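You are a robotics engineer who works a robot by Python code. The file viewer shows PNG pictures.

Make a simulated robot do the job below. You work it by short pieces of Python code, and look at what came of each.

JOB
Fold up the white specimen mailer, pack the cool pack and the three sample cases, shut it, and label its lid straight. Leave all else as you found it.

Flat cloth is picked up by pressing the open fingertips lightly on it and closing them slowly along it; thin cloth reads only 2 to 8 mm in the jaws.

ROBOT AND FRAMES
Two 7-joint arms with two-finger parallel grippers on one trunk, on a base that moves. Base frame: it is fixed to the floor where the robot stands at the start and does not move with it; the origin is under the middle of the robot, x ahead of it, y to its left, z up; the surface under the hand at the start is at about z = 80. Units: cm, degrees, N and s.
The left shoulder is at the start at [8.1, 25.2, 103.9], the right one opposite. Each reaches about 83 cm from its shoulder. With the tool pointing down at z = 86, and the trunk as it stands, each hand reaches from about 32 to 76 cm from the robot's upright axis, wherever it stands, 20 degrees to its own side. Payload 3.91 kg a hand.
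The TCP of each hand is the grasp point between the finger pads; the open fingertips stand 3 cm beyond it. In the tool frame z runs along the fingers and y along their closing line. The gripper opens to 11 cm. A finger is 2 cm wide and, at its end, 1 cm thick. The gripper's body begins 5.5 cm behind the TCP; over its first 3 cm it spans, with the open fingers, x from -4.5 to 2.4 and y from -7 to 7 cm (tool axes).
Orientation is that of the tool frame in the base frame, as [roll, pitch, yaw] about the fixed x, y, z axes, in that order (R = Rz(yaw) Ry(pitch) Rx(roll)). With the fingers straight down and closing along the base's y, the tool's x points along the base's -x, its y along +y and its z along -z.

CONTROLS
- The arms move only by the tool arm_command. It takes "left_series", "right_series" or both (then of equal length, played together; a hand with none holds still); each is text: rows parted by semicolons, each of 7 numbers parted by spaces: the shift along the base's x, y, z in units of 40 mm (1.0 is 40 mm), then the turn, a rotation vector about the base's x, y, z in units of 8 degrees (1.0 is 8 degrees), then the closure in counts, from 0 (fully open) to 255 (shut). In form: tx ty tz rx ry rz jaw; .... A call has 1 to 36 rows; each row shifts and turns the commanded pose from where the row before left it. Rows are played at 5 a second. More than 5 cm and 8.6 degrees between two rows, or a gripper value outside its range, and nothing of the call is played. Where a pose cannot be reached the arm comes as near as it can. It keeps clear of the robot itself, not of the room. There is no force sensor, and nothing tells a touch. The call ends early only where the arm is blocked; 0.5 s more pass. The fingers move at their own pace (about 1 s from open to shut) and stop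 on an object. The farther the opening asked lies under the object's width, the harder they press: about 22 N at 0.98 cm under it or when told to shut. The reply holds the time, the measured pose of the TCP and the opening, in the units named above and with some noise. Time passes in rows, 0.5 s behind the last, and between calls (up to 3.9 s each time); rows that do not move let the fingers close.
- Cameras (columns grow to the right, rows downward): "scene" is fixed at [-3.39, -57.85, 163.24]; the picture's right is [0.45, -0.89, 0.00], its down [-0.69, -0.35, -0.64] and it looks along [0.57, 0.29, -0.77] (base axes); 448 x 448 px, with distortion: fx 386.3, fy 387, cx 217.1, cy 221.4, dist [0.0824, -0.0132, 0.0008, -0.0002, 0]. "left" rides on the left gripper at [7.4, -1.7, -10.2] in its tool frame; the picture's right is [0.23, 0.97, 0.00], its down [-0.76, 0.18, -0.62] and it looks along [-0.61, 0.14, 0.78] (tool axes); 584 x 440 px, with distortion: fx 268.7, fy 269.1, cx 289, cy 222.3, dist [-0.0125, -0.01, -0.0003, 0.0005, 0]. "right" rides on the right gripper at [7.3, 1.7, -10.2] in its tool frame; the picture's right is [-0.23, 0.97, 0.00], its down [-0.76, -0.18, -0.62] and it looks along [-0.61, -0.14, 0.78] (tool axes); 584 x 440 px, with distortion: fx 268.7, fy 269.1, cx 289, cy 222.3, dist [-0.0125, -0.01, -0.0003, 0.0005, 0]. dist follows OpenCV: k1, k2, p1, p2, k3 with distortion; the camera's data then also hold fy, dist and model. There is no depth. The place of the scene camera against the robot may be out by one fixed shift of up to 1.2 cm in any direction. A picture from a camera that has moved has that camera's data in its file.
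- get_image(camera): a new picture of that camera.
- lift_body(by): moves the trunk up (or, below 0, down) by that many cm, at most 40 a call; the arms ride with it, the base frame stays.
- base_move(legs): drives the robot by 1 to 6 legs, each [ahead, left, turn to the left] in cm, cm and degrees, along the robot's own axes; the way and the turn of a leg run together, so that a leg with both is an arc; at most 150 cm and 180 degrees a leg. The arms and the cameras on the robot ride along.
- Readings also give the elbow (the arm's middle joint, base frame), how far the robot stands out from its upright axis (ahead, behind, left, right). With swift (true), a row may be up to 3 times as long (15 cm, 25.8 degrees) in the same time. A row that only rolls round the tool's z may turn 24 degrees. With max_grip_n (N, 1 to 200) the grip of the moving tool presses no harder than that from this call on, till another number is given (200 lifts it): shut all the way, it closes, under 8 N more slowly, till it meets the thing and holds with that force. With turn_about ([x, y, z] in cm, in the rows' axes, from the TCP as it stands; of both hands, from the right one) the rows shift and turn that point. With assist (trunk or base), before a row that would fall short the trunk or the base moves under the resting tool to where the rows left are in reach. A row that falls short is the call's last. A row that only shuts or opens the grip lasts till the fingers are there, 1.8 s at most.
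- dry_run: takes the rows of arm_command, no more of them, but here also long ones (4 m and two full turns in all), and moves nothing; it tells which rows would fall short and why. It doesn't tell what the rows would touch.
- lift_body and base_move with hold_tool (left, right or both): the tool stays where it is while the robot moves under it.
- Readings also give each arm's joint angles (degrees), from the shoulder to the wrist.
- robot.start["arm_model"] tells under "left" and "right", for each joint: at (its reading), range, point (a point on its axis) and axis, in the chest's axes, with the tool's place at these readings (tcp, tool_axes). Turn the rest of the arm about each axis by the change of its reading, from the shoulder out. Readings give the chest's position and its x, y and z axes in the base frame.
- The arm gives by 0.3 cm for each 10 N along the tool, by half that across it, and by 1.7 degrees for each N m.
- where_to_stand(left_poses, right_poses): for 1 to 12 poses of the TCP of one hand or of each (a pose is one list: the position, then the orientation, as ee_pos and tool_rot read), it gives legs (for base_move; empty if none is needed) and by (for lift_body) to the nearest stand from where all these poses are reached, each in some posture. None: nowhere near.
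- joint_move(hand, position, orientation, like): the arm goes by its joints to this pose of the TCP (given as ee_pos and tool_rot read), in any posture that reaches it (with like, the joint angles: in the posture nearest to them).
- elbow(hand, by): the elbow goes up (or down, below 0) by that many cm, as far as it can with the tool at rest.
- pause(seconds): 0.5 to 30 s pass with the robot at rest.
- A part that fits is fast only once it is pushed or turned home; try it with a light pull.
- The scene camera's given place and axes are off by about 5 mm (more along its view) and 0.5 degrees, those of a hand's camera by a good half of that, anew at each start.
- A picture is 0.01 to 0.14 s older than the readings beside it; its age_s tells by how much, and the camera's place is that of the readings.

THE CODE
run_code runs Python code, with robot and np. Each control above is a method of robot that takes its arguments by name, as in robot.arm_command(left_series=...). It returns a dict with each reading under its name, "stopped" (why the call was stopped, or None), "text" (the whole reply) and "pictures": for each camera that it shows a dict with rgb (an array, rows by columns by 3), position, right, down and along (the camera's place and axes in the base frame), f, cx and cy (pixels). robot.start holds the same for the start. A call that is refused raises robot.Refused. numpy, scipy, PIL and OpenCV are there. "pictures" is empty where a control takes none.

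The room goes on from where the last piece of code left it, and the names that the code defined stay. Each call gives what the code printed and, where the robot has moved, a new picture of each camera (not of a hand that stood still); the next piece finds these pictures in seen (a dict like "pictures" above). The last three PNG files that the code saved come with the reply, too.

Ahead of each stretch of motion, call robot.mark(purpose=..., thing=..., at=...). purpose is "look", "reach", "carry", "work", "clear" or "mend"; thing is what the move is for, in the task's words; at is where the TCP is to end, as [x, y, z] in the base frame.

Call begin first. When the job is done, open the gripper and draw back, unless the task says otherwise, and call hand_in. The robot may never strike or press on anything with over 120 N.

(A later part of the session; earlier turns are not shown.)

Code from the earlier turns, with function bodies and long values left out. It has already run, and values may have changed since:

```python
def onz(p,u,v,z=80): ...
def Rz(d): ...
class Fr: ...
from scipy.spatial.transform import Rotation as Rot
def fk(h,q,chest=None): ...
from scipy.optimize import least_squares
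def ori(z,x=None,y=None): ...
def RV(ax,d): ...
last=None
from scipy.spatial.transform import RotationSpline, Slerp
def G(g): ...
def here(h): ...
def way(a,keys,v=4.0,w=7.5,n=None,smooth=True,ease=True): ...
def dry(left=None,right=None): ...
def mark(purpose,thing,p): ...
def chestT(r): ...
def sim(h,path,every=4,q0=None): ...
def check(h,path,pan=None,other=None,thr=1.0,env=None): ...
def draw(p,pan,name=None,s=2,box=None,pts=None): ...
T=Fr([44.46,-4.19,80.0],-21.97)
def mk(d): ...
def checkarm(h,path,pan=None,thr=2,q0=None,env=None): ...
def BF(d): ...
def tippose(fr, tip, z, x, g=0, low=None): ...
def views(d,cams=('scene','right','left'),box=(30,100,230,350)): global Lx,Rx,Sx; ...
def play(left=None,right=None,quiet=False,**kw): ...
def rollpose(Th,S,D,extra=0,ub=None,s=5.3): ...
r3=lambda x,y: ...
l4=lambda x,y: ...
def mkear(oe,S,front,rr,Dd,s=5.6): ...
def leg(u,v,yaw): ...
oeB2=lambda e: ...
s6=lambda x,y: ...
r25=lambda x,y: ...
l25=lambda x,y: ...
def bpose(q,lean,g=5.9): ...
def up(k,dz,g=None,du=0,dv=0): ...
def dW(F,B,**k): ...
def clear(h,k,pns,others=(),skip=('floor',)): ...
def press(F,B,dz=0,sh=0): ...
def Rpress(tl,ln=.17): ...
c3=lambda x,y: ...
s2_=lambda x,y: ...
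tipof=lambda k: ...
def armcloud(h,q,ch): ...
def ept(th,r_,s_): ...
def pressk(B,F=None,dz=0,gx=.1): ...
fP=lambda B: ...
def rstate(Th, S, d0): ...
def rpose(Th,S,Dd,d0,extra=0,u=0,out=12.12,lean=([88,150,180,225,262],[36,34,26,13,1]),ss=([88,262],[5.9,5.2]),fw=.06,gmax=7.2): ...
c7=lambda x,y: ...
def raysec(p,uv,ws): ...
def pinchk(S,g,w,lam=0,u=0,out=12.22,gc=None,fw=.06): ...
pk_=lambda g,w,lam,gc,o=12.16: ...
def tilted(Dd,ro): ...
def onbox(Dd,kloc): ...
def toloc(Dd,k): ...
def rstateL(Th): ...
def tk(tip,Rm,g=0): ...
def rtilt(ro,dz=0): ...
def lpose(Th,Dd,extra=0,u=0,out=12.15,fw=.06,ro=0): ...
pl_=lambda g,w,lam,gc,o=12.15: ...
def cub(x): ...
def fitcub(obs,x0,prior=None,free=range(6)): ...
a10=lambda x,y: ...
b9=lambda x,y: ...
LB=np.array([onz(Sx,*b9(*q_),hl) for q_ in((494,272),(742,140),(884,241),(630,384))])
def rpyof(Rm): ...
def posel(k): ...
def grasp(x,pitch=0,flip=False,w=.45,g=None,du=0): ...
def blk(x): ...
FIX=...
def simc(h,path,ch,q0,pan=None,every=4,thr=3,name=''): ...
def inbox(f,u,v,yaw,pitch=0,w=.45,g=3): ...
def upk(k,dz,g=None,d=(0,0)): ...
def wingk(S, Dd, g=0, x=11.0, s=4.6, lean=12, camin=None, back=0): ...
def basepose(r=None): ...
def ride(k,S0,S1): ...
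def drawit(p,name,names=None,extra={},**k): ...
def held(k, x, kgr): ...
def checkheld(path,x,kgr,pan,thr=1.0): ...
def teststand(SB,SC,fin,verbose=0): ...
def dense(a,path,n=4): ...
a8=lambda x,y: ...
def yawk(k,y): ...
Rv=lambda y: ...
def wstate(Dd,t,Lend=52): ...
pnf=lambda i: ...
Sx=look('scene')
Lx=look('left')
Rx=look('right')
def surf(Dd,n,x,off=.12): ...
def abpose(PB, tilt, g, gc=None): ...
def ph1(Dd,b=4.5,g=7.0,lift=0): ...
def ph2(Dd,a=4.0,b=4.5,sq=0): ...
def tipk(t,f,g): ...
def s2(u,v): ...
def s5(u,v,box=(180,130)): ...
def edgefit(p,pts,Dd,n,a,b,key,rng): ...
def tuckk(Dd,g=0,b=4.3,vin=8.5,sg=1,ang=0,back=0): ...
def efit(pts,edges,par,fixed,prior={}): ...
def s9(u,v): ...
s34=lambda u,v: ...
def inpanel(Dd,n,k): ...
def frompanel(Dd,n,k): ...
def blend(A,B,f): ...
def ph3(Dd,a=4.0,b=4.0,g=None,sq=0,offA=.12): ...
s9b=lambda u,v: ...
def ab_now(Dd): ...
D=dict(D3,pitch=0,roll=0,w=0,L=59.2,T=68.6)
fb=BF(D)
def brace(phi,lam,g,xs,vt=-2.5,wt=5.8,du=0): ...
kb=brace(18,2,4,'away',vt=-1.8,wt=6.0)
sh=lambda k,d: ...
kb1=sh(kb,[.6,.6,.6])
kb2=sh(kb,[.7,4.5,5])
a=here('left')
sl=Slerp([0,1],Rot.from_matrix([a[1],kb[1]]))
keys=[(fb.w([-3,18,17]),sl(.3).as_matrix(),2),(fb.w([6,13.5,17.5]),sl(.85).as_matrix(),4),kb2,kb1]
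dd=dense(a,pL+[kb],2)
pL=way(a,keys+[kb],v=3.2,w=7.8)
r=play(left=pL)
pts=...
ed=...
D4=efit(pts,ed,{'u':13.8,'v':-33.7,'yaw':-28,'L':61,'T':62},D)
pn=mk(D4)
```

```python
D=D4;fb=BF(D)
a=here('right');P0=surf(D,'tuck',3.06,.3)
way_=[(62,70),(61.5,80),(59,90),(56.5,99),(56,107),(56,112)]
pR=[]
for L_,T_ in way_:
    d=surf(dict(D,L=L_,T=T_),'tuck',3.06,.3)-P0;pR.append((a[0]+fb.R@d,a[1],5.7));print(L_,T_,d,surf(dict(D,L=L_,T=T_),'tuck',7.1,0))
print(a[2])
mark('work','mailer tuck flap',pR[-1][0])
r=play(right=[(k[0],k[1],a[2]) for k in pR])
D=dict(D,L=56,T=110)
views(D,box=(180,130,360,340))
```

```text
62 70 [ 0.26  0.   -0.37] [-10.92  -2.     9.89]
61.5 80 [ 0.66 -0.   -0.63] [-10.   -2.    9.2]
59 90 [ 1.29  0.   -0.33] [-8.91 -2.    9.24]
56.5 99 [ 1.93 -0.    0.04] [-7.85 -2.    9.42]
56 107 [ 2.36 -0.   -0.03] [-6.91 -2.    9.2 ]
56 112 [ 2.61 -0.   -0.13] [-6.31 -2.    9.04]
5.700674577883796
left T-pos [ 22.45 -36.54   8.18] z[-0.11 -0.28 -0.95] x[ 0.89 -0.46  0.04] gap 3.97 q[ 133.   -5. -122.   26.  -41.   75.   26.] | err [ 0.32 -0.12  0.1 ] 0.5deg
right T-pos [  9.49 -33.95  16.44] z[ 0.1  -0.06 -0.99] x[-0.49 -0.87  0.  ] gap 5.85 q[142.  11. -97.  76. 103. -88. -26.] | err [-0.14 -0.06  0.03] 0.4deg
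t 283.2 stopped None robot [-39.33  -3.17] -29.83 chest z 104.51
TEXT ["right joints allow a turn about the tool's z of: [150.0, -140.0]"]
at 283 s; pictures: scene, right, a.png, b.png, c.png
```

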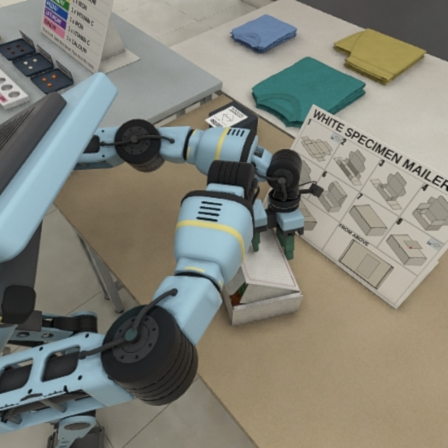

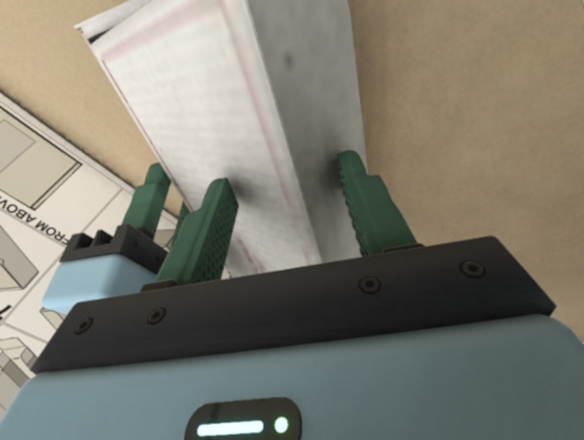

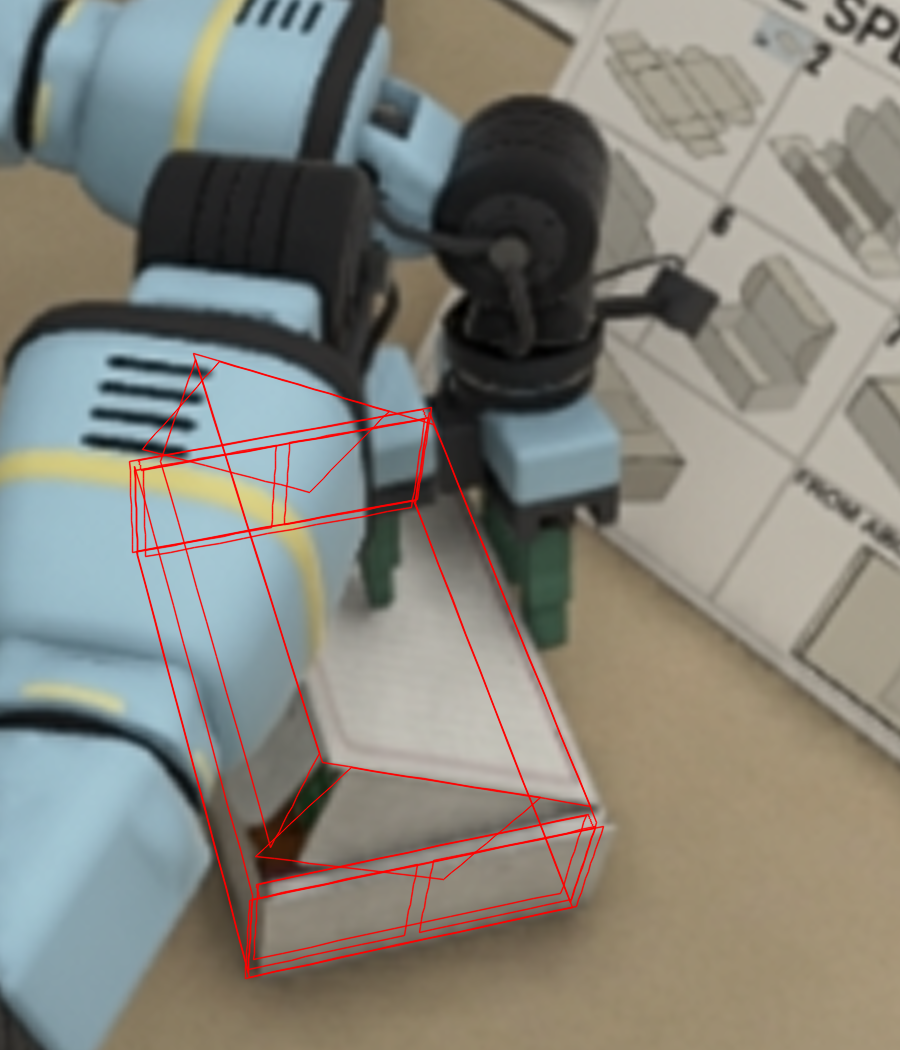

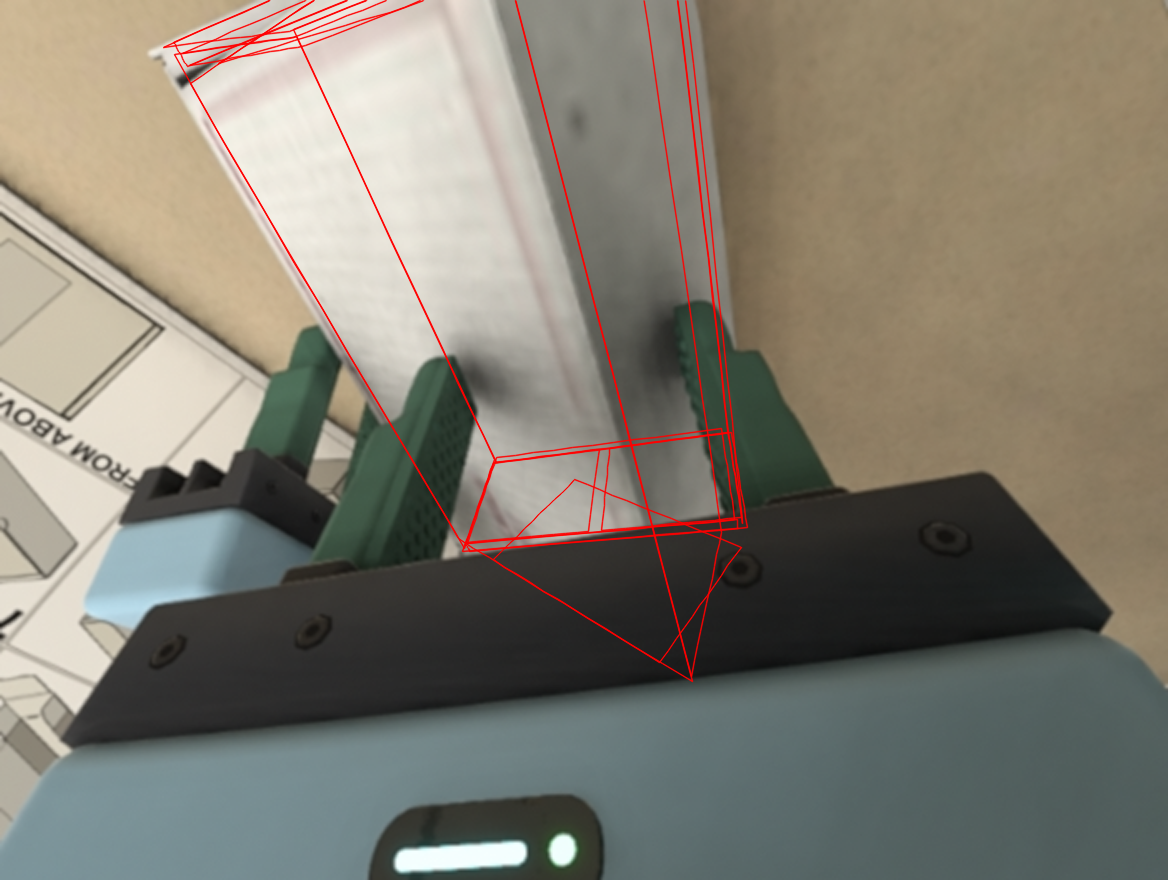

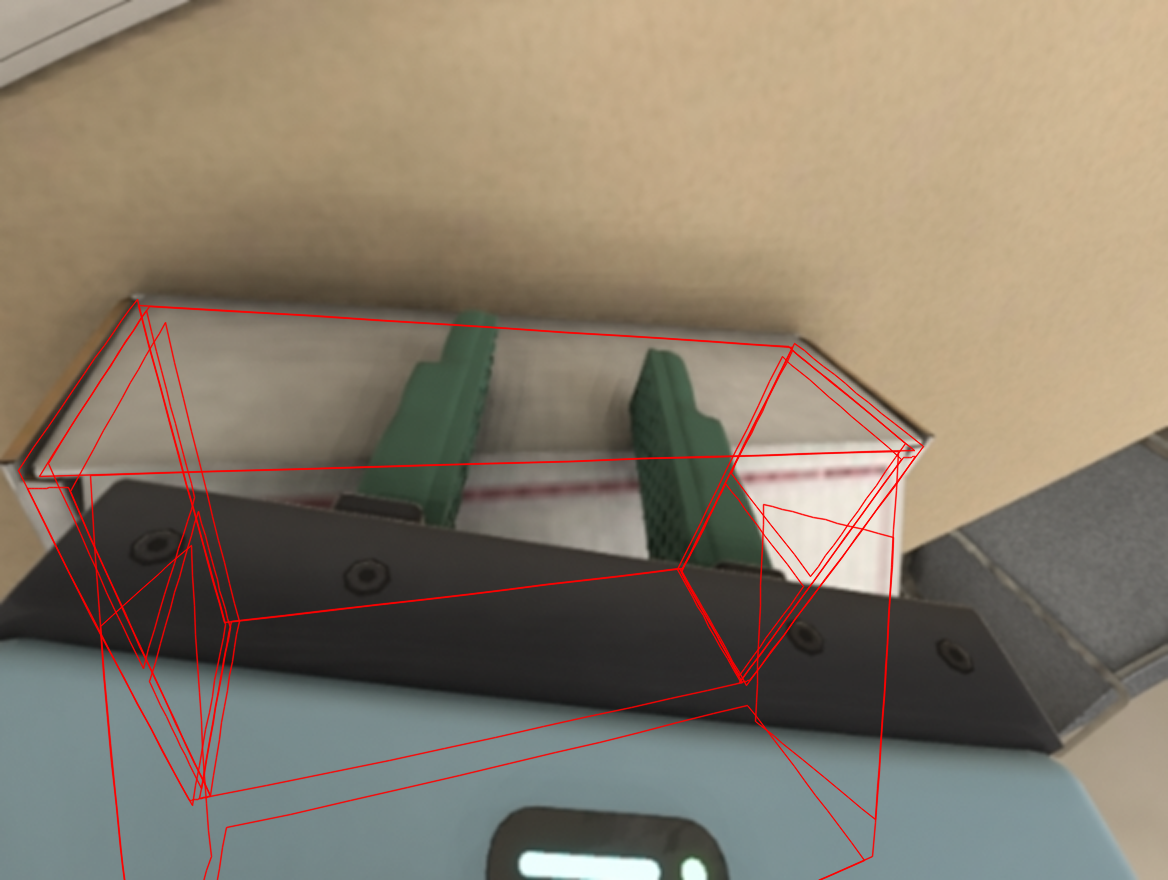

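```python
draw(Sx,{},'a.png',s=9,box=(210,255,310,330))
draw(Rx,{},'c.png',s=4,box=(220,0,420,220))
pts=[(Rx,s2(149,53),'outerR',(7.9,-7.65,-.1)),(Lx,s2(932,438),'outerR',(7.9,-7.65,-.1)),(Lx,s2(801,337),'outerR',(7.9,0,-.1)),(Lx,s2(135,296),'outerL',(7.9,0,-.1)),(Sx,s5(328,765),'lid',(15.05,-11,0))]
ed=[(Rx,s2(704,60),'tuck',(7.1,-10,-.1),(7.1,10,-.1)),(Rx,s2(733,320),'tuck',(7.1,-10,-.1),(7.1,10,-.1)),
 (Rx,s2(495,0),'lid',(15.05,-11,-.15),(15.05,11,-.15)),(Rx,s2(555,215),'lid',(15.05,-11,-.15),(15.05,11,-.15)),
 (Rx,s2(310,300),'lid',(0,-11,-.2),(0,11,-.2)),(Lx,s2(600,452),'lid',(0,-11,-.15),(0,11,-.15)),(Sx,s5(290,808),'tuck',(0,-10.6),(5,-10.6))]
D5=efit(pts,ed,{'u':13.8,'v':-33.7,'yaw':-28,'L':55,'T':100},D)
pn=mk(D5);draw(Rx,pn,'b.png');ab_now(D5)
```

```text
{'u': 13.63, 'v': -33.86, 'yaw': -27.09, 'L': 56.14, 'T': 98.06} res [-0.2 -2.3  0.8  0.5 -0.5 -1.1 -1.6  0.   0.  -0.  -0.  -0.1 -0.5  0.7 -1.6  2.2 -1.2]
A in lid [10.09 -2.11 -0.7 ] B in tuck [ 3.14 -1.86  0.03]
at 283 s; pictures: a.png, c.png, b.png
```

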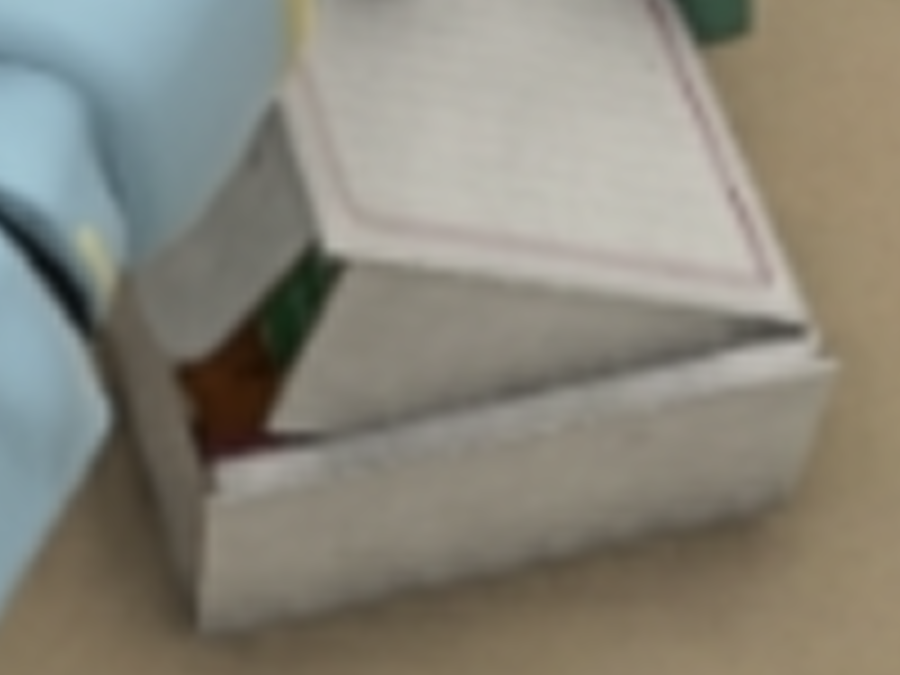

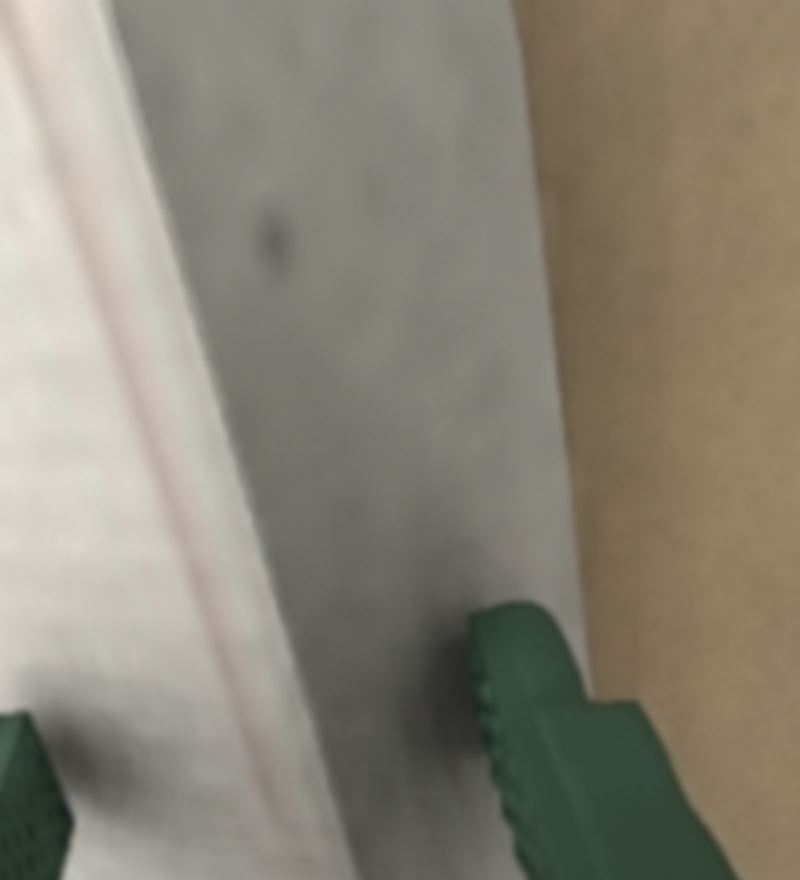

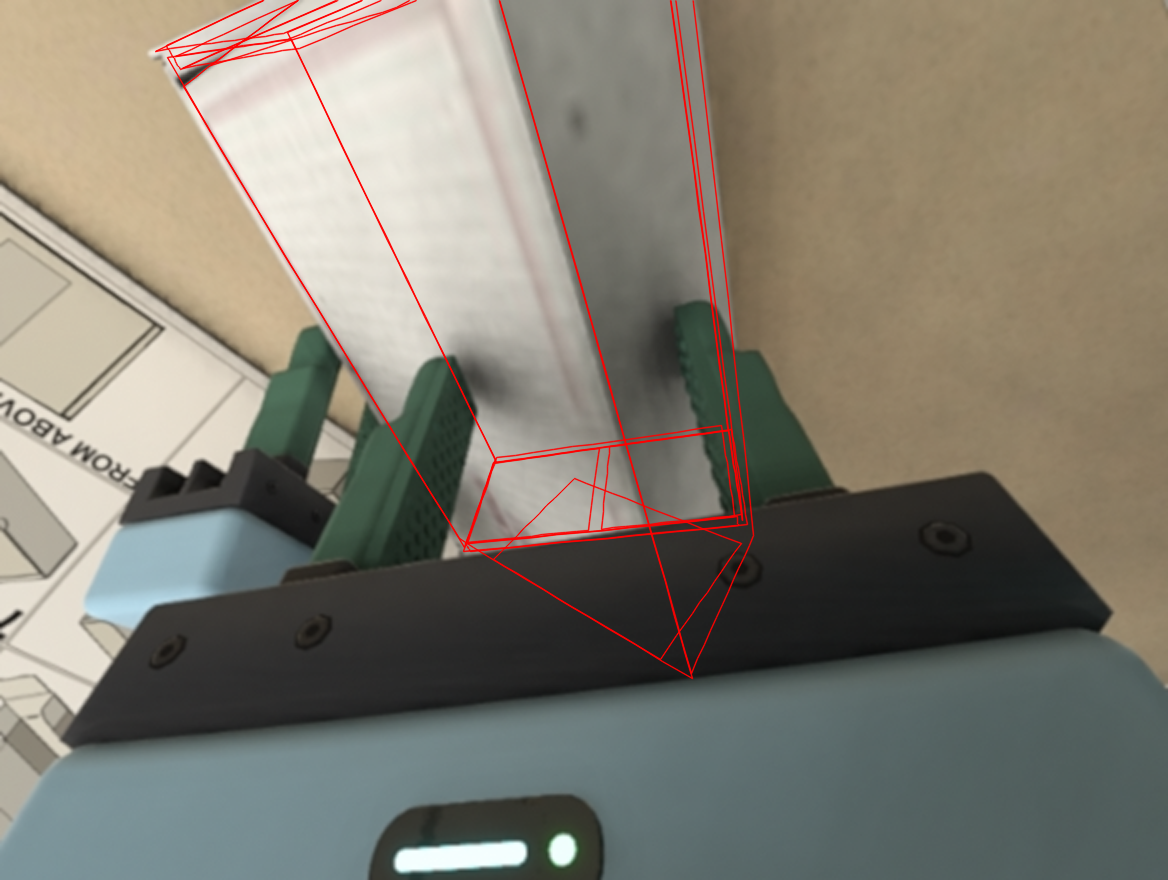

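```python
D=D5;fb=BF(D)
a=here('right');P0=surf(D,'tuck',3.14,.1)
pR=[]
for L_,T_ in[(56.1,103),(56.4,109),(57.2,113),(58,114)]:
    d=surf(dict(D,L=L_,T=T_),'tuck',3.14,.1)-P0;pR.append((a[0]+fb.R@d,a[1],a[2]));print(L_,T_,d,surf(dict(D,L=L_,T=T_),'tuck',7.1,0))
mark('work','mailer tuck flap',pR[-1][0])
r=play(right=pR)
D=dict(D,L=58,T=113)
views(D,box=(180,130,360,340))
draw(Sx,{},'c.png',s=9,box=(210,255,310,330));
```

```text
56.1 103 [ 0.25  0.   -0.1 ] [-7.38 -2.    9.33]
56.4 109 [ 0.53  0.   -0.29] [-6.68 -2.    9.03]
57.2 113 [ 0.67 -0.   -0.52] [-6.22 -2.    8.73]
58 114 [ 0.66  0.   -0.72] [-6.11 -2.    8.52]
left T-pos [ 22.45 -36.54   8.18] z[-0.11 -0.28 -0.95] x[ 0.89 -0.46  0.04] gap 3.91 q[ 133.   -5. -122.   26.  -41.   75.   26.] | err [ 0.32 -0.12  0.1 ] 0.5deg
right T-pos [ 10.22 -34.02  15.57] z[ 0.1  -0.06 -0.99] x[-0.49 -0.87 -0.  ] gap 5.83 q[142.  10. -98.  74. 102. -88. -27.] | err [ 0.    0.18 -0.12] 0.3deg
t 284.3 stopped None robot [-39.33  -3.17] -29.83 chest z 104.51
TEXT ["right joints allow a turn about the tool's z of: [150.0, -140.0]"]
at 284 s; pictures: scene, right, a.png, b.png, c.png
```

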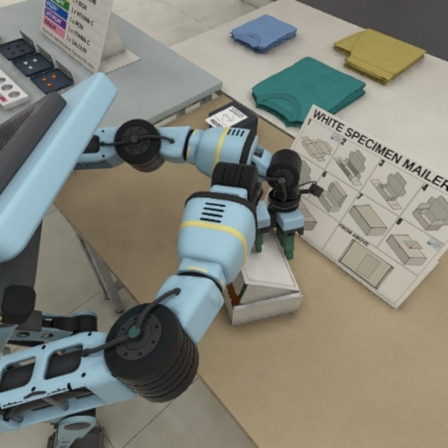

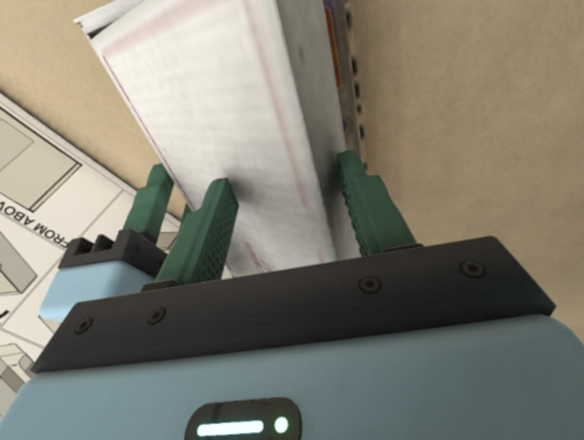

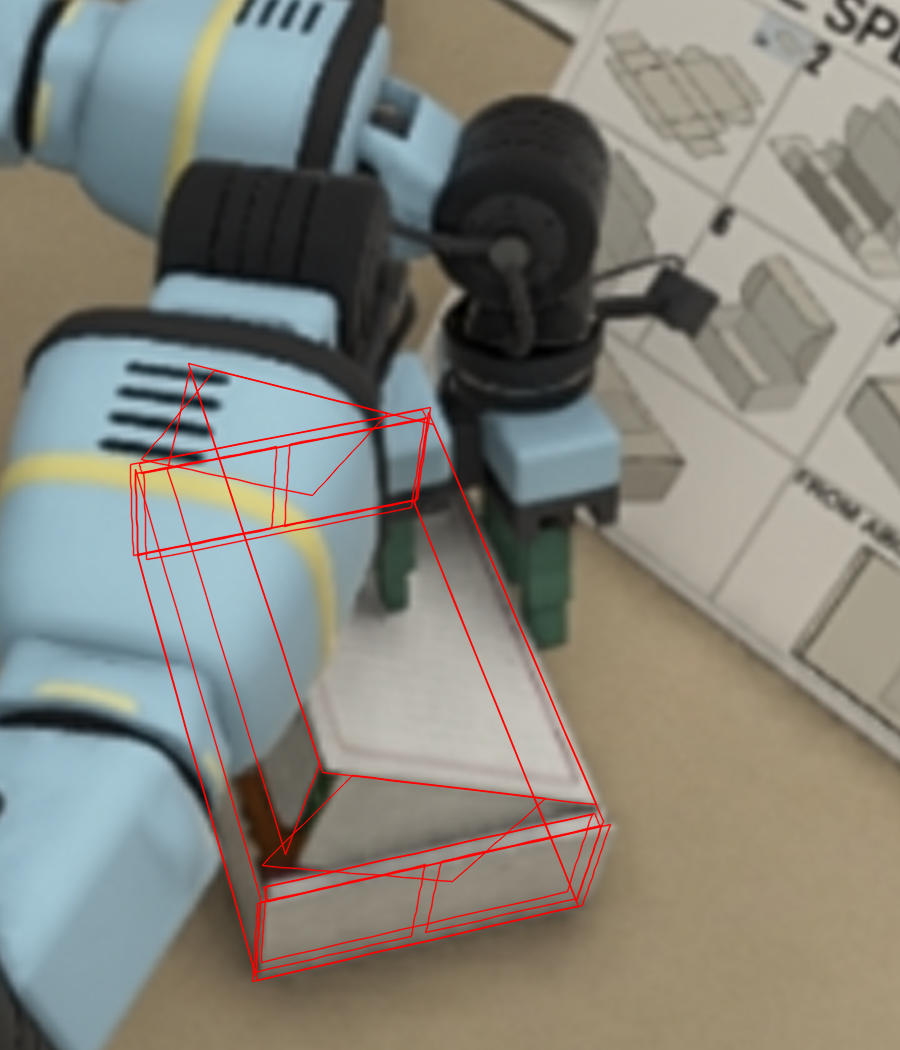

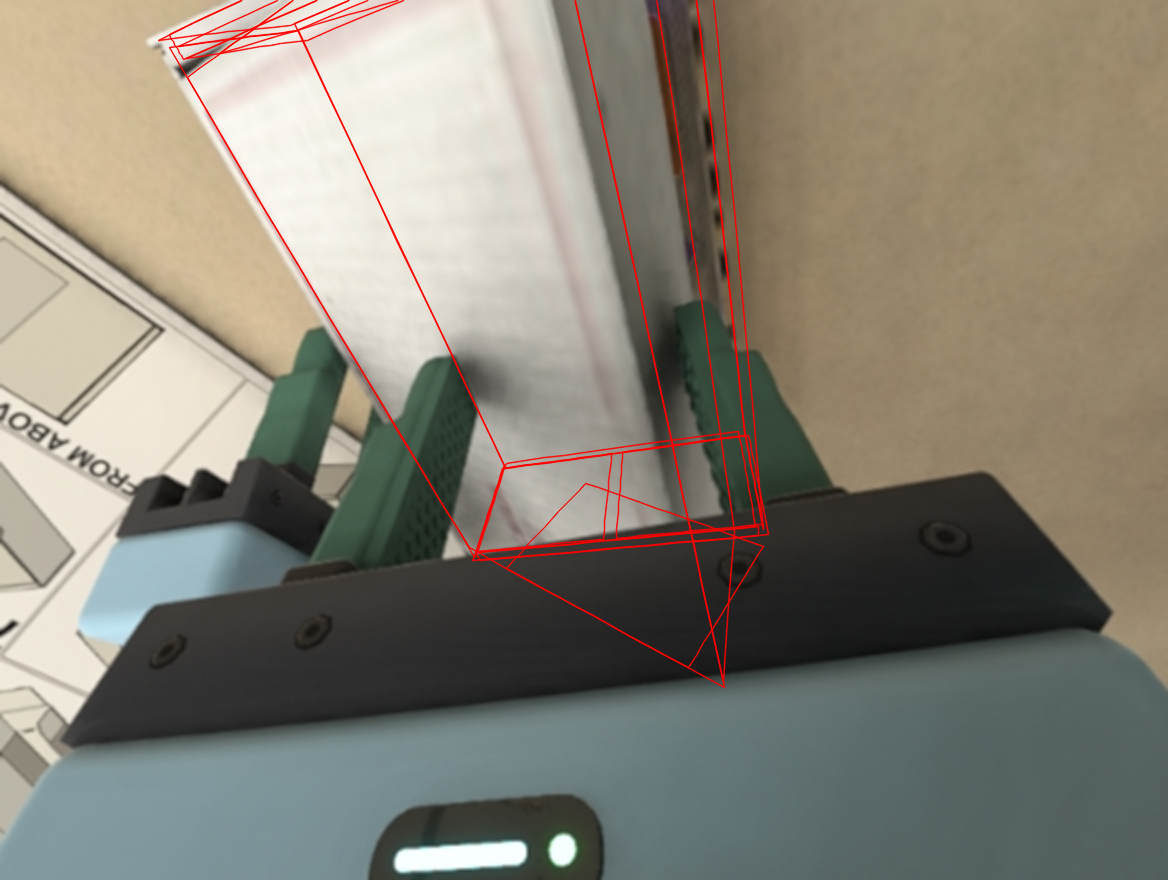

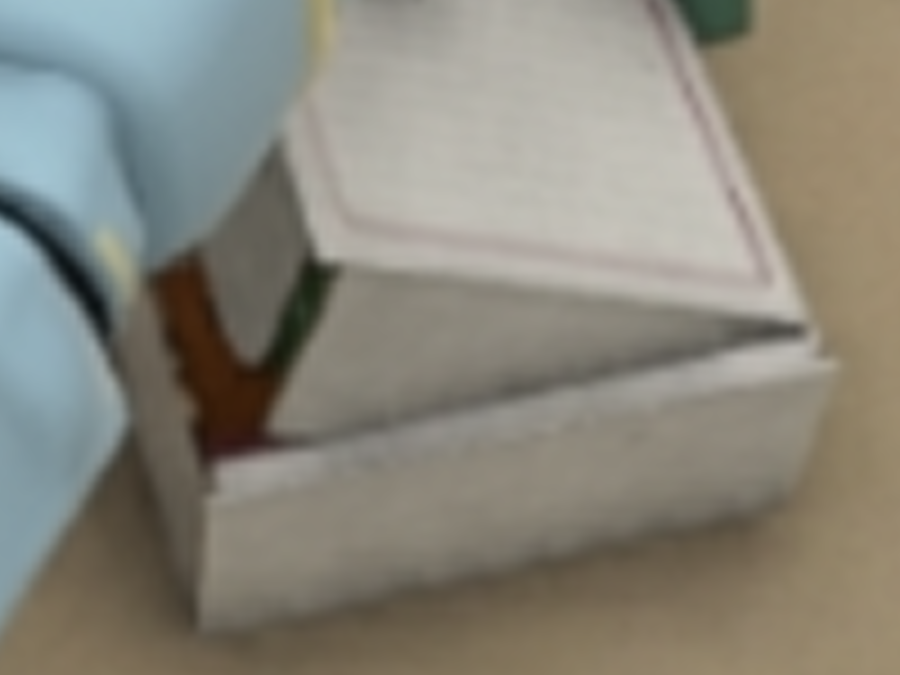

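```python
draw(Rx,{},'a.png',s=6,box=(290,0,400,160))
for uv,z in[((660,30),2.95),((680,165),2.95),((692,255),1.5),((668,10),1.3)]: print(fb.l(onz(Rx,*s2(*uv),z)))
ed=[(Rx,s2(643,20),'tuck',(7.1,-10,-.1),(7.1,10,-.1)),(Rx,s2(686,260),'tuck',(7.1,-10,-.1),(7.1,10,-.1)),
 (Rx,s2(553,0),'lid',(15.05,-11,-.15),(15.05,11,-.15)),(Rx,s2(610,250),'lid',(15.05,-11,-.15),(15.05,11,-.15))]
D6=efit([(Sx,s5(323,770),'lid',(15.05,-11,0))],ed,{'L':57,'T':113},D);ab_now(D6)
```

```text
[-6.19 -8.05  2.95]
[-6.18 -3.82  2.95]
[-6.13  0.25  1.5 ]
[-6.56 -8.47  1.3 ]
{'L': 56.54, 'T': 116.42} res [ 0.7 -0.7  0.8 -1.4 -0.4  0.9]
A in lid [ 9.05 -1.83 -0.42] B in tuck [ 3.67 -1.58 -0.14]
at 284 s; pictures: a.png
```

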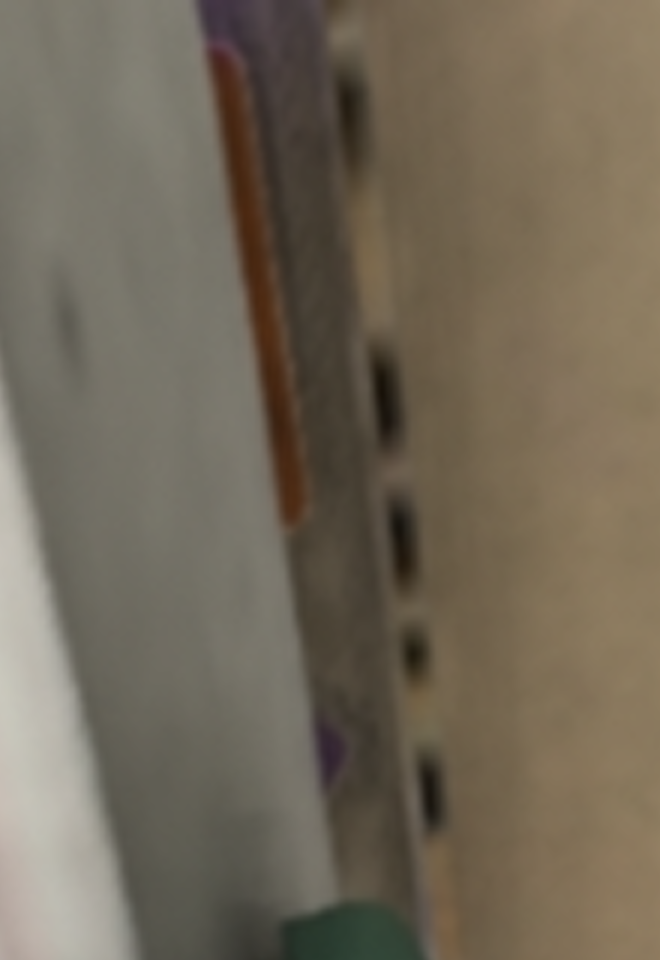

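```python
D=D6;a=here('right')
kloc=inpanel(D,'lid',a)
gA=last['right_finger_gap']
def Aof(k,g): return k[0]+3*k[1][:,2]-k[1][:,1]*g/2
def fromA(PA,tilt,g):
    t=np.radians(tilt);e=np.array([np.cos(t),0,np.sin(t)]);return abpose(PA-e*g,tilt,g)
Al=inpanel(D,'lid',(Aof(a,5.7),a[1],0))[0];print('A cmd in lid',Al)
def PAof(L_,off=.3):
    Rm,o,_,_=mk(dict(D,L=L_))['lid'];return fb.l(o+Rm@[Al[0]-.15,Al[1],-off])
t0=np.degrees(np.arcsin((fb.R.T@a[1])[0,2]))
seq=[(58.5,t0+1.5,5.7),(61.5,t0+4,5.7),(65,t0+7,5.7),(68,t0+10,5.7),(70,t0+12,5.7),(70.5,15,6.3),(71,10.5,7.0),(72.5,7.5,7.7),(76,7,8.2),(80.5,7,8.2),(85,7,8.2),(88.5,7,8.2),(91,7,8.2),(92,7,8.2)]
pR=[fromA(PAof(L_),t,g) for L_,t,g in seq]
for (L_,t,g),k in zip(seq,pR):
    A_=fb.l(Aof(k,g));B_=fb.l(k[0]+3*k[1][:,2]+k[1][:,1]*g/2);print(L_,'A',A_,'B',B_)
Ds=[dict(D,L=s[0],T=(114 if i<5 else max(90,np.interp(s[0],[70,90],[103,90])))) for i,s in enumerate(seq)]
check('right',pR,lambda i:dict(mk(Ds[i]),**FIX),other=[here('left')],thr=.8)
dry(right=pR)
```

```text
A cmd in lid [ 9.09 -2.   -0.53]
58.5 A [ 0.13 -2.   12.53] B [-5.51 -2.   11.69]
61.5 A [-0.12 -2.   12.13] B [-5.71 -2.   11.04]
65 A [-0.38 -2.   11.65] B [-5.91 -2.   10.27]
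68 A [-0.58 -2.   11.23] B [-6.03 -2.    9.56]
70 A [-0.7  -2.   10.94] B [-6.09 -2.    9.09]
70.5 A [-0.73 -2.   10.87] B [-6.81 -2.    9.24]
71 A [-0.76 -2.   10.8 ] B [-7.64 -2.    9.52]
72.5 A [-0.84 -2.   10.58] B [-8.47 -2.    9.57]
76 A [-1.   -2.   10.05] B [-9.14 -2.    9.06]
80.5 A [-1.17 -2.    9.37] B [-9.31 -2.    8.37]
85 A [-1.28 -2.    8.68] B [-9.42 -2.    7.68]
88.5 A [-1.33 -2.    8.13] B [-9.47 -2.    7.13]
91 A [-1.35 -2.    7.74] B [-9.49 -2.    6.74]
92 A [-1.35 -2.    7.59] B [-9.49 -2.    6.59]
right near: {'finger-lid': '0.20@0(0-13)', 'finger-tuck': '-0.09@5(0-6)', 'body-other': '-0.17@0(0-1)'}
14 rows: every row is in reach
at 284 s; pictures: scene
```

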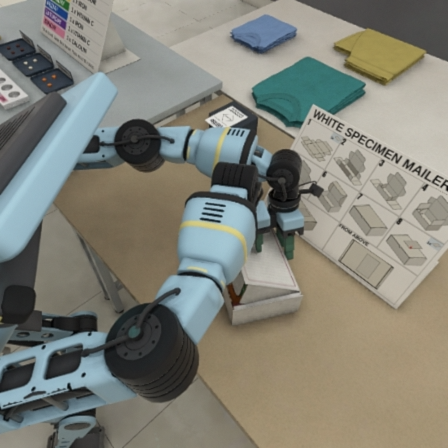

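```python
mark('work','mailer lid',pR[-1][0])
r=play(right=pR)
D=dict(D,L=90,T=90,wL=90,wR=90)
views(D,box=(180,130,360,340))
draw(Sx,{},'a.png',s=6,box=(190,200,330,340));
```

```text
left T-pos [ 22.18 -36.47   8.18] z[-0.11 -0.29 -0.95] x[ 0.89 -0.46  0.03] gap 3.90 q[ 133.   -5. -122.   26.  -41.   74.   27.] | err [ 0.04 -0.04  0.1 ] 0.3deg
right T-pos [  7.75 -33.    10.27] z[ 0.12 -0.06 -0.99] x[-0.45 -0.89  0.  ] gap 8.22 q[ 139.   14. -101.   86.   98.  -81.  -22.] | err [0.18 0.01 0.2 ] 0.6deg
t 287.4 stopped None robot [-39.33  -3.17] -29.83 chest z 104.77
TEXT ["right joints allow a turn about the tool's z of: [210.0, -150.0]"]
at 287 s; pictures: scene, right, b.png, c.png, a.png
```

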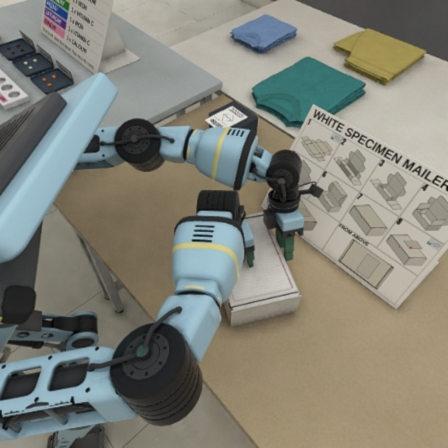

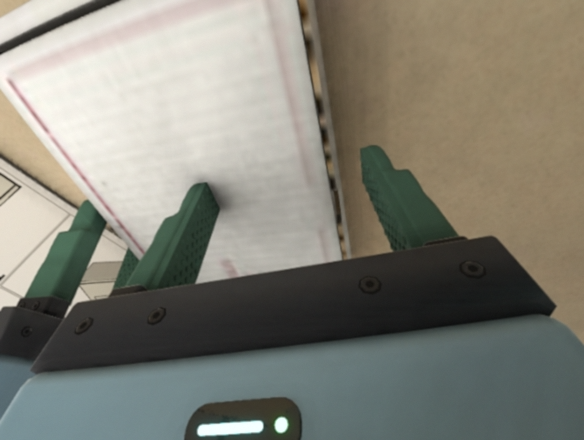

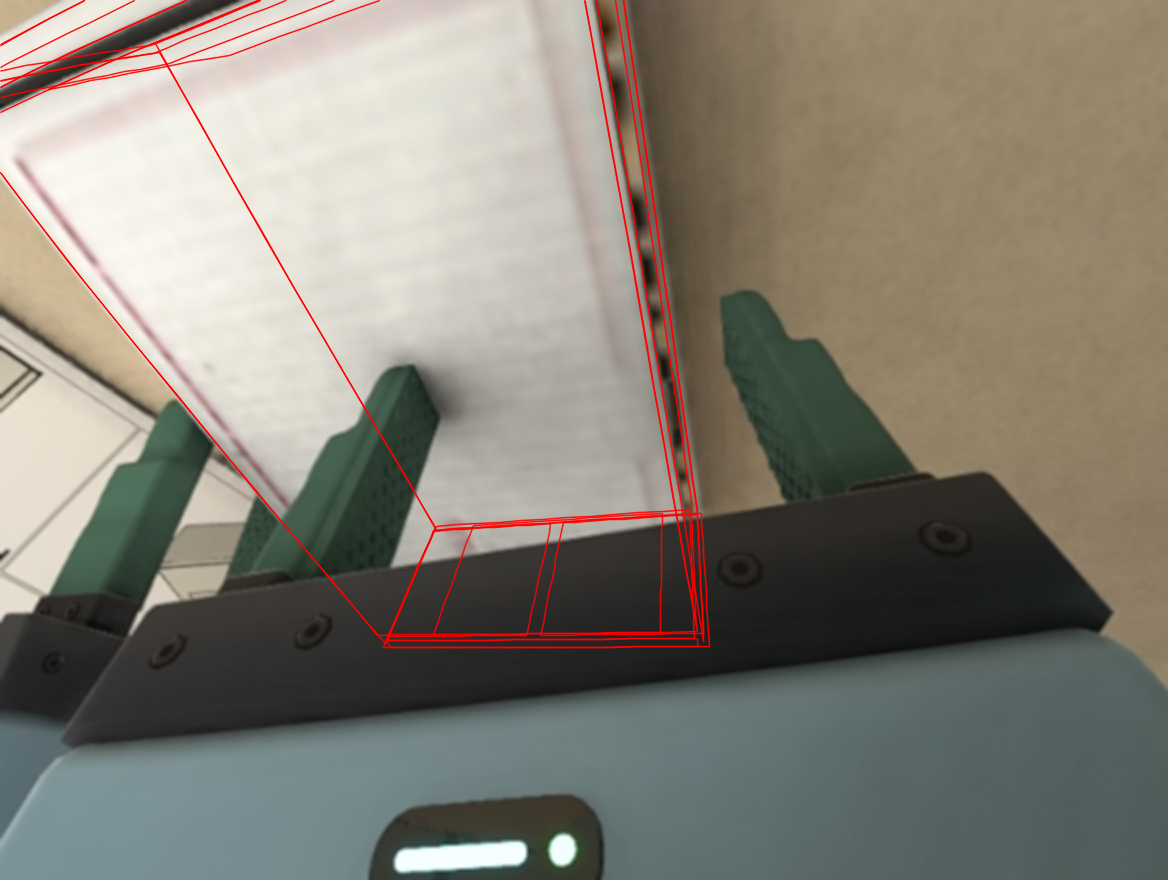

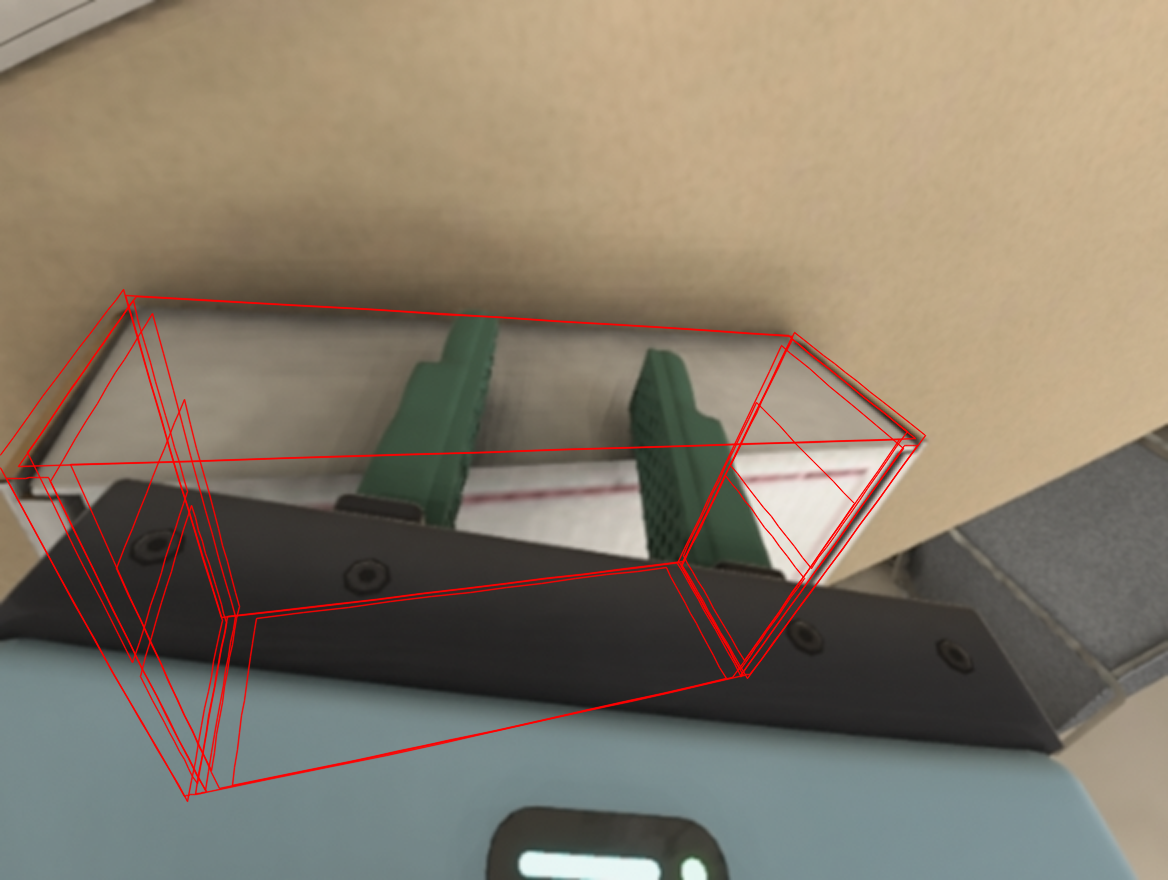

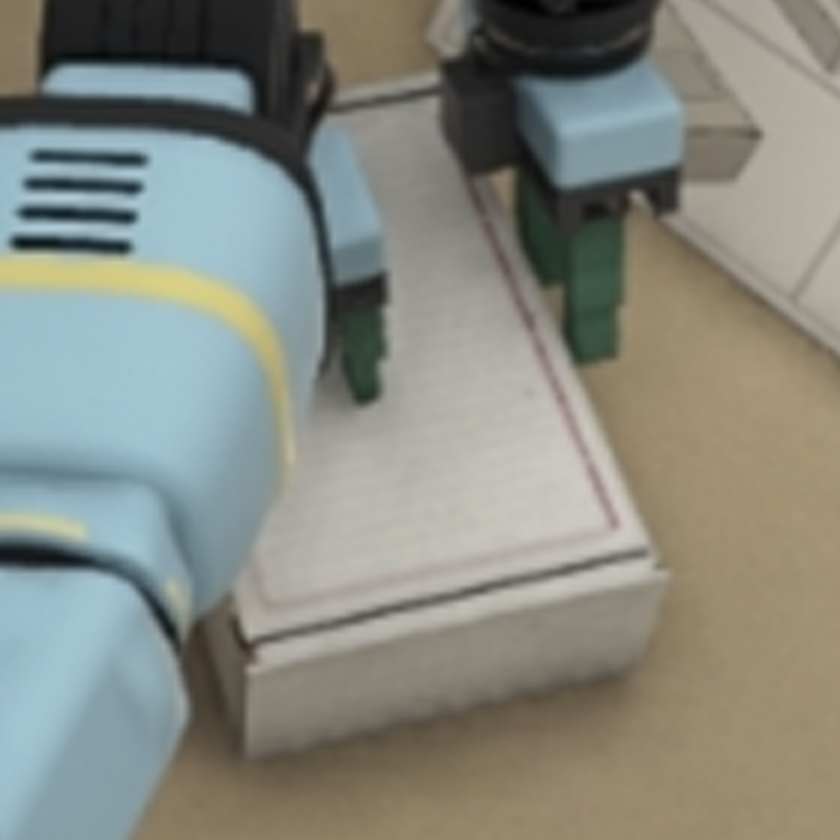

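```python
print(LB)
ch=chestT(last)
def ikE(h,p,Rm,q0,ew):
    lim=np.array(robot.start['arm_model'][h]['range'],float)
    def rs(q):
        o=fk(h,q,ch)
        return np.r_[o[0]-p,np.degrees(Rot.from_matrix(o[1]@Rm.T).as_rotvec())*.3,(o[2][3][2]-ew)*.1]
    s=least_squares(rs,np.clip(q0,lim[:,0]-29,lim[:,1]+29),bounds=(lim[:,0]-30,lim[:,1]+30));return s.x,np.abs(s.fun[:6]).max(),fk(h,s.x,ch)[2][3]
```

```text
[[38.7  12.75  7.21]
 [50.46 12.81  7.21]
 [50.22  5.1   7.21]
 [38.27  5.03  7.21]]
at 287 s; pictures: none, as the robot has not moved
```

```python
TF=Fr([0,0,0],0)
def labk(fr,tip,pitch,g,cam=-1,yaw=0):
    p_=np.radians(pitch);f=Fr(fr.w(tip),fr.yaw+yaw);Rm=f.R@ori([np.cos(p_),0,-np.sin(p_)],x=[0,cam,0]);return (f.o-3*Rm[:,2],Rm,g)
for nm,k in(('pre',labk(TF,[34,8.9,8],8,3)),('pick',labk(TF,[40,8.9,7.2],8,3)),('place',labk(fb,[-4.6,-1.8,9.2],10,0))):
    for ew in(18,24,30,34):
        q,e,el=ikE('left',k[0],k[1],np.array([135,45,-105,120,-150,70,10.]),ew);print(nm,ew,q.round(0),'%.2f'%e,el.round(0))
```

```text
pre 18 [  87.   77.  -73.  125. -192.   77.   10.] 0.00 [ 4. 38. 18.]
pre 24 [ 135.   74. -127.  125. -189.   80.   23.] 0.00 [ 6. 36. 24.]
pre 30 [ 157.   64. -156.  125. -185.   82.   37.] 0.00 [ 7. 33. 30.]
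pre 34 [ 163.   54. -168.  125. -182.   82.   47.] 0.00 [ 8. 29. 34.]
pick 18 [  95.   73.  -80.  112. -191.   69.   11.] 0.00 [ 5. 36. 18.]
pick 24 [ 132.   70. -125.  112. -188.   71.   25.] 0.00 [ 7. 34. 24.]
pick 30 [ 153.   60. -154.  112. -184.   72.   40.] 0.00 [ 9. 31. 30.]
pick 34 [ 159.   50. -167.  112. -181.   73.   52.] 0.00 [ 9. 27. 34.]
place 18 [ 115.    8. -101.  112. -180.  107.   12.] 0.00 [ 9. -0. 18.]
place 24 [ 126.    4. -111.  112. -169.  106.   25.] 0.00 [ 9. -2. 24.]
place 30 [ 137.   -1. -121.  112. -157.  102.   38.] 0.00 [ 7. -4. 30.]
place 34 [ 145.   -6. -128.  112. -150.   97.   47.] 0.00 [ 4. -6. 34.]
at 287 s; pictures: none, as the robot has not moved
```

```python
pnC=dict(mk(D),**FIX)
aL=here('left');aR=here('right')
kw=tippose(fb,[2.5,-3.0,14.5],[np.sin(np.radians(5)),0,-1],[0,-1,0],0)
Rl=RV(W,25)@aL[1] if 'W' in globals() else Rz(25)@aL[1]
kS=(np.array([21,-10,20.]),aL[1],3)
pL=way(aL,[sh(aL,[.6,1.2,2.2]),sh(aL,[0,8,8]),kS],v=4)
pR=way(aR,[(aR[0]+[0,0,3],aR[1],7),(aR[0]+[0,0,6],aR[1],4),kw],v=2,n=len(pL))
print(len(pL))
check('left',dense(aL,pL,2),pnC,other=dense(aR,pR,2),thr=1.5);check('right',dense(aR,pR,2),pnC,thr=1.0)
qS=sim('left',pL,every=3);dry(left=pL,right=pR)
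kpre=labk(TF,[33,8.9,9.5],10,3.5,cam=1)
qP,e,el=ikE('left',kpre[0],kpre[1],np.array([130,70,-120,125,-8,-80,20.]),24);print(qP.round(0),e,el)
jp=[];mins={}
for f in np.linspace(0,1,21):
    q=qS+(qP-qS)*f;p,Rm,ps=fk('left',q,ch);jp.append((p,Rm,3))
    if round(f*20)%2==0: print(p.round(0),Rm[:,2].round(1),ps[3].round(0))
check('left',jp,pnC,other=[kw],thr=5)
```

```text
10
left near: {'finger-back': '0.28@0(0-3)', 'finger-lid': '0.38@0(0-3)'}
right near: {'finger-lid': '0.28@0(0-1)'}
   0 [ 133.   -5. -119.   23.  -43.   77.   25.] e0.0 elbow [ 6. -7. 28.]
   3 [ 142.   10. -114.   42.  -48.   80.   29.] e0.0 elbow [ 9.  2. 33.]
   6 [ 149.   32. -110.   71.  -55.   79.   36.] e0.0 elbow [11. 14. 35.]
   9 [ 151.   48. -104.   90.  -60.   82.   43.] e0.0 elbow [11. 23. 34.]
left min margin 18 max err 0.00
10 rows: every row is in reach
[ 135.   77. -123.  128.   -5.  -80.   18.] 1.4210854715202004e-13 [ 4.73 37.09 24.  ]
[ 21. -10.  20.] [-0.1 -0.3 -1. ] [11. 23. 34.]
[ 20. -13.  19.] [-0.1 -0.5 -0.8] [10. 25. 33.]
[ 20. -16.  19.] [-0.1 -0.7 -0.7] [10. 26. 32.]
[ 21. -17.  20.] [-0.1 -0.9 -0.5] [10. 28. 30.]
[ 22. -17.  20.] [ 0.1 -0.9 -0.3] [10. 29. 29.]
[ 25. -16.  20.] [ 0.2 -1.  -0.2] [ 9. 30. 28.]
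[ 27. -13.  20.] [ 0.5 -0.9 -0.1] [ 8. 32. 27.]
[30. -9. 18.] [ 0.7 -0.7 -0. ] [ 8. 33. 26.]
[31. -4. 16.] [ 0.8 -0.5 -0. ] [ 7. 35. 26.]
[32.  2. 13.] [ 1.  -0.3 -0.1] [ 6. 36. 25.]
[30.  9. 10.] [ 1.  -0.  -0.2] [ 5. 37. 24.]
left near: {'body-table': '4.08@20(20-20)'}
at 287 s; pictures: scene
```

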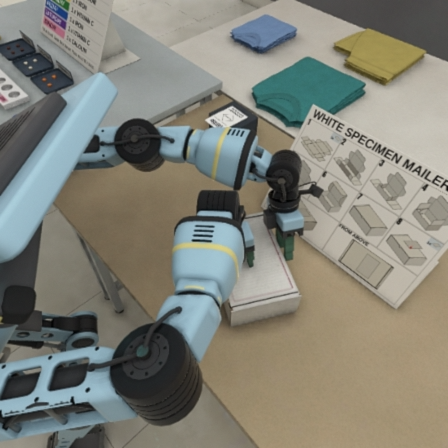

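```python
kS=(jp[5][0]+[0,1,-.5],jp[5][1],3.5)
sl=Slerp([0,1],Rot.from_matrix([aL[1],kS[1]]))
k2=sh(aL,[-.3,8,7.5]);k2=(k2[0],sl(.3).as_matrix(),3.9)
pL=way(aL,[sh(aL,[.6,1.2,2.2]),k2,kS],v=3.6)
pR=way(aR,[(aR[0]+[0,0,3],aR[1],7),(aR[0]+[0,0,6],aR[1],4),kw],v=2,n=len(pL))
check('left',dense(aL,pL,2),pnC,other=dense(aR,pR,2),thr=1.5)
sim('left',pL,every=3)
mark('clear','mailer lid',kw[0])
r=play(left=pL,right=pR);print('elbow',T.l(r['left_elbow']))
views(D,box=(180,130,360,340))
draw(Sx,{},'a.png',s=6,box=(190,200,330,340));draw(Rx,{},'b.png');
```

```text
left near: {'finger-back': '0.27@0(0-3)', 'finger-lid': '0.37@0(0-3)'}
   0 [ 133.   -5. -119.   24.  -43.   77.   25.] e0.0 elbow [ 6. -7. 28.]
   3 [ 141.   18. -111.   54.  -47.   67.   32.] e0.0 elbow [11.  6. 32.]
   6 [ 142.   46. -104.   88.  -50.   51.   38.] e0.0 elbow [12. 22. 31.]
   8 [ 140.   58. -100.  101.  -52.   45.   39.] e0.0 elbow [10. 28. 29.]
left min margin 18 max err 0.00
left T-pos [ 20.69 -15.46  18.57] z[-0.1  -0.79 -0.6 ] x[ 0.95 -0.26  0.19] gap 3.54 q[ 152.   56. -116.  100.  -42.   40.   32.] | err [ 0.21  0.06 -0.14] 0.3deg
right T-pos [ 14.35 -37.58  17.47] z[ 0.08 -0.04 -1.  ] x[-0.46 -0.89 -0.01] gap 0.02 q[141.   4. -97.  54. 103. -92. -43.] | err [ 0.1  -0.03 -0.02] 0.4deg
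t 289.9 stopped None robot [-39.33  -3.17] -29.83 chest z 104.57
TEXT ["left joints allow a turn about the tool's z of: [220.0, -160.0]", "right joints allow a turn about the tool's z of: [220.0, -130.0]"]
elbow [ 9.75 27.41 31.77]
at 290 s; pictures: scene, right, left, c.png, a.png, b.png
```

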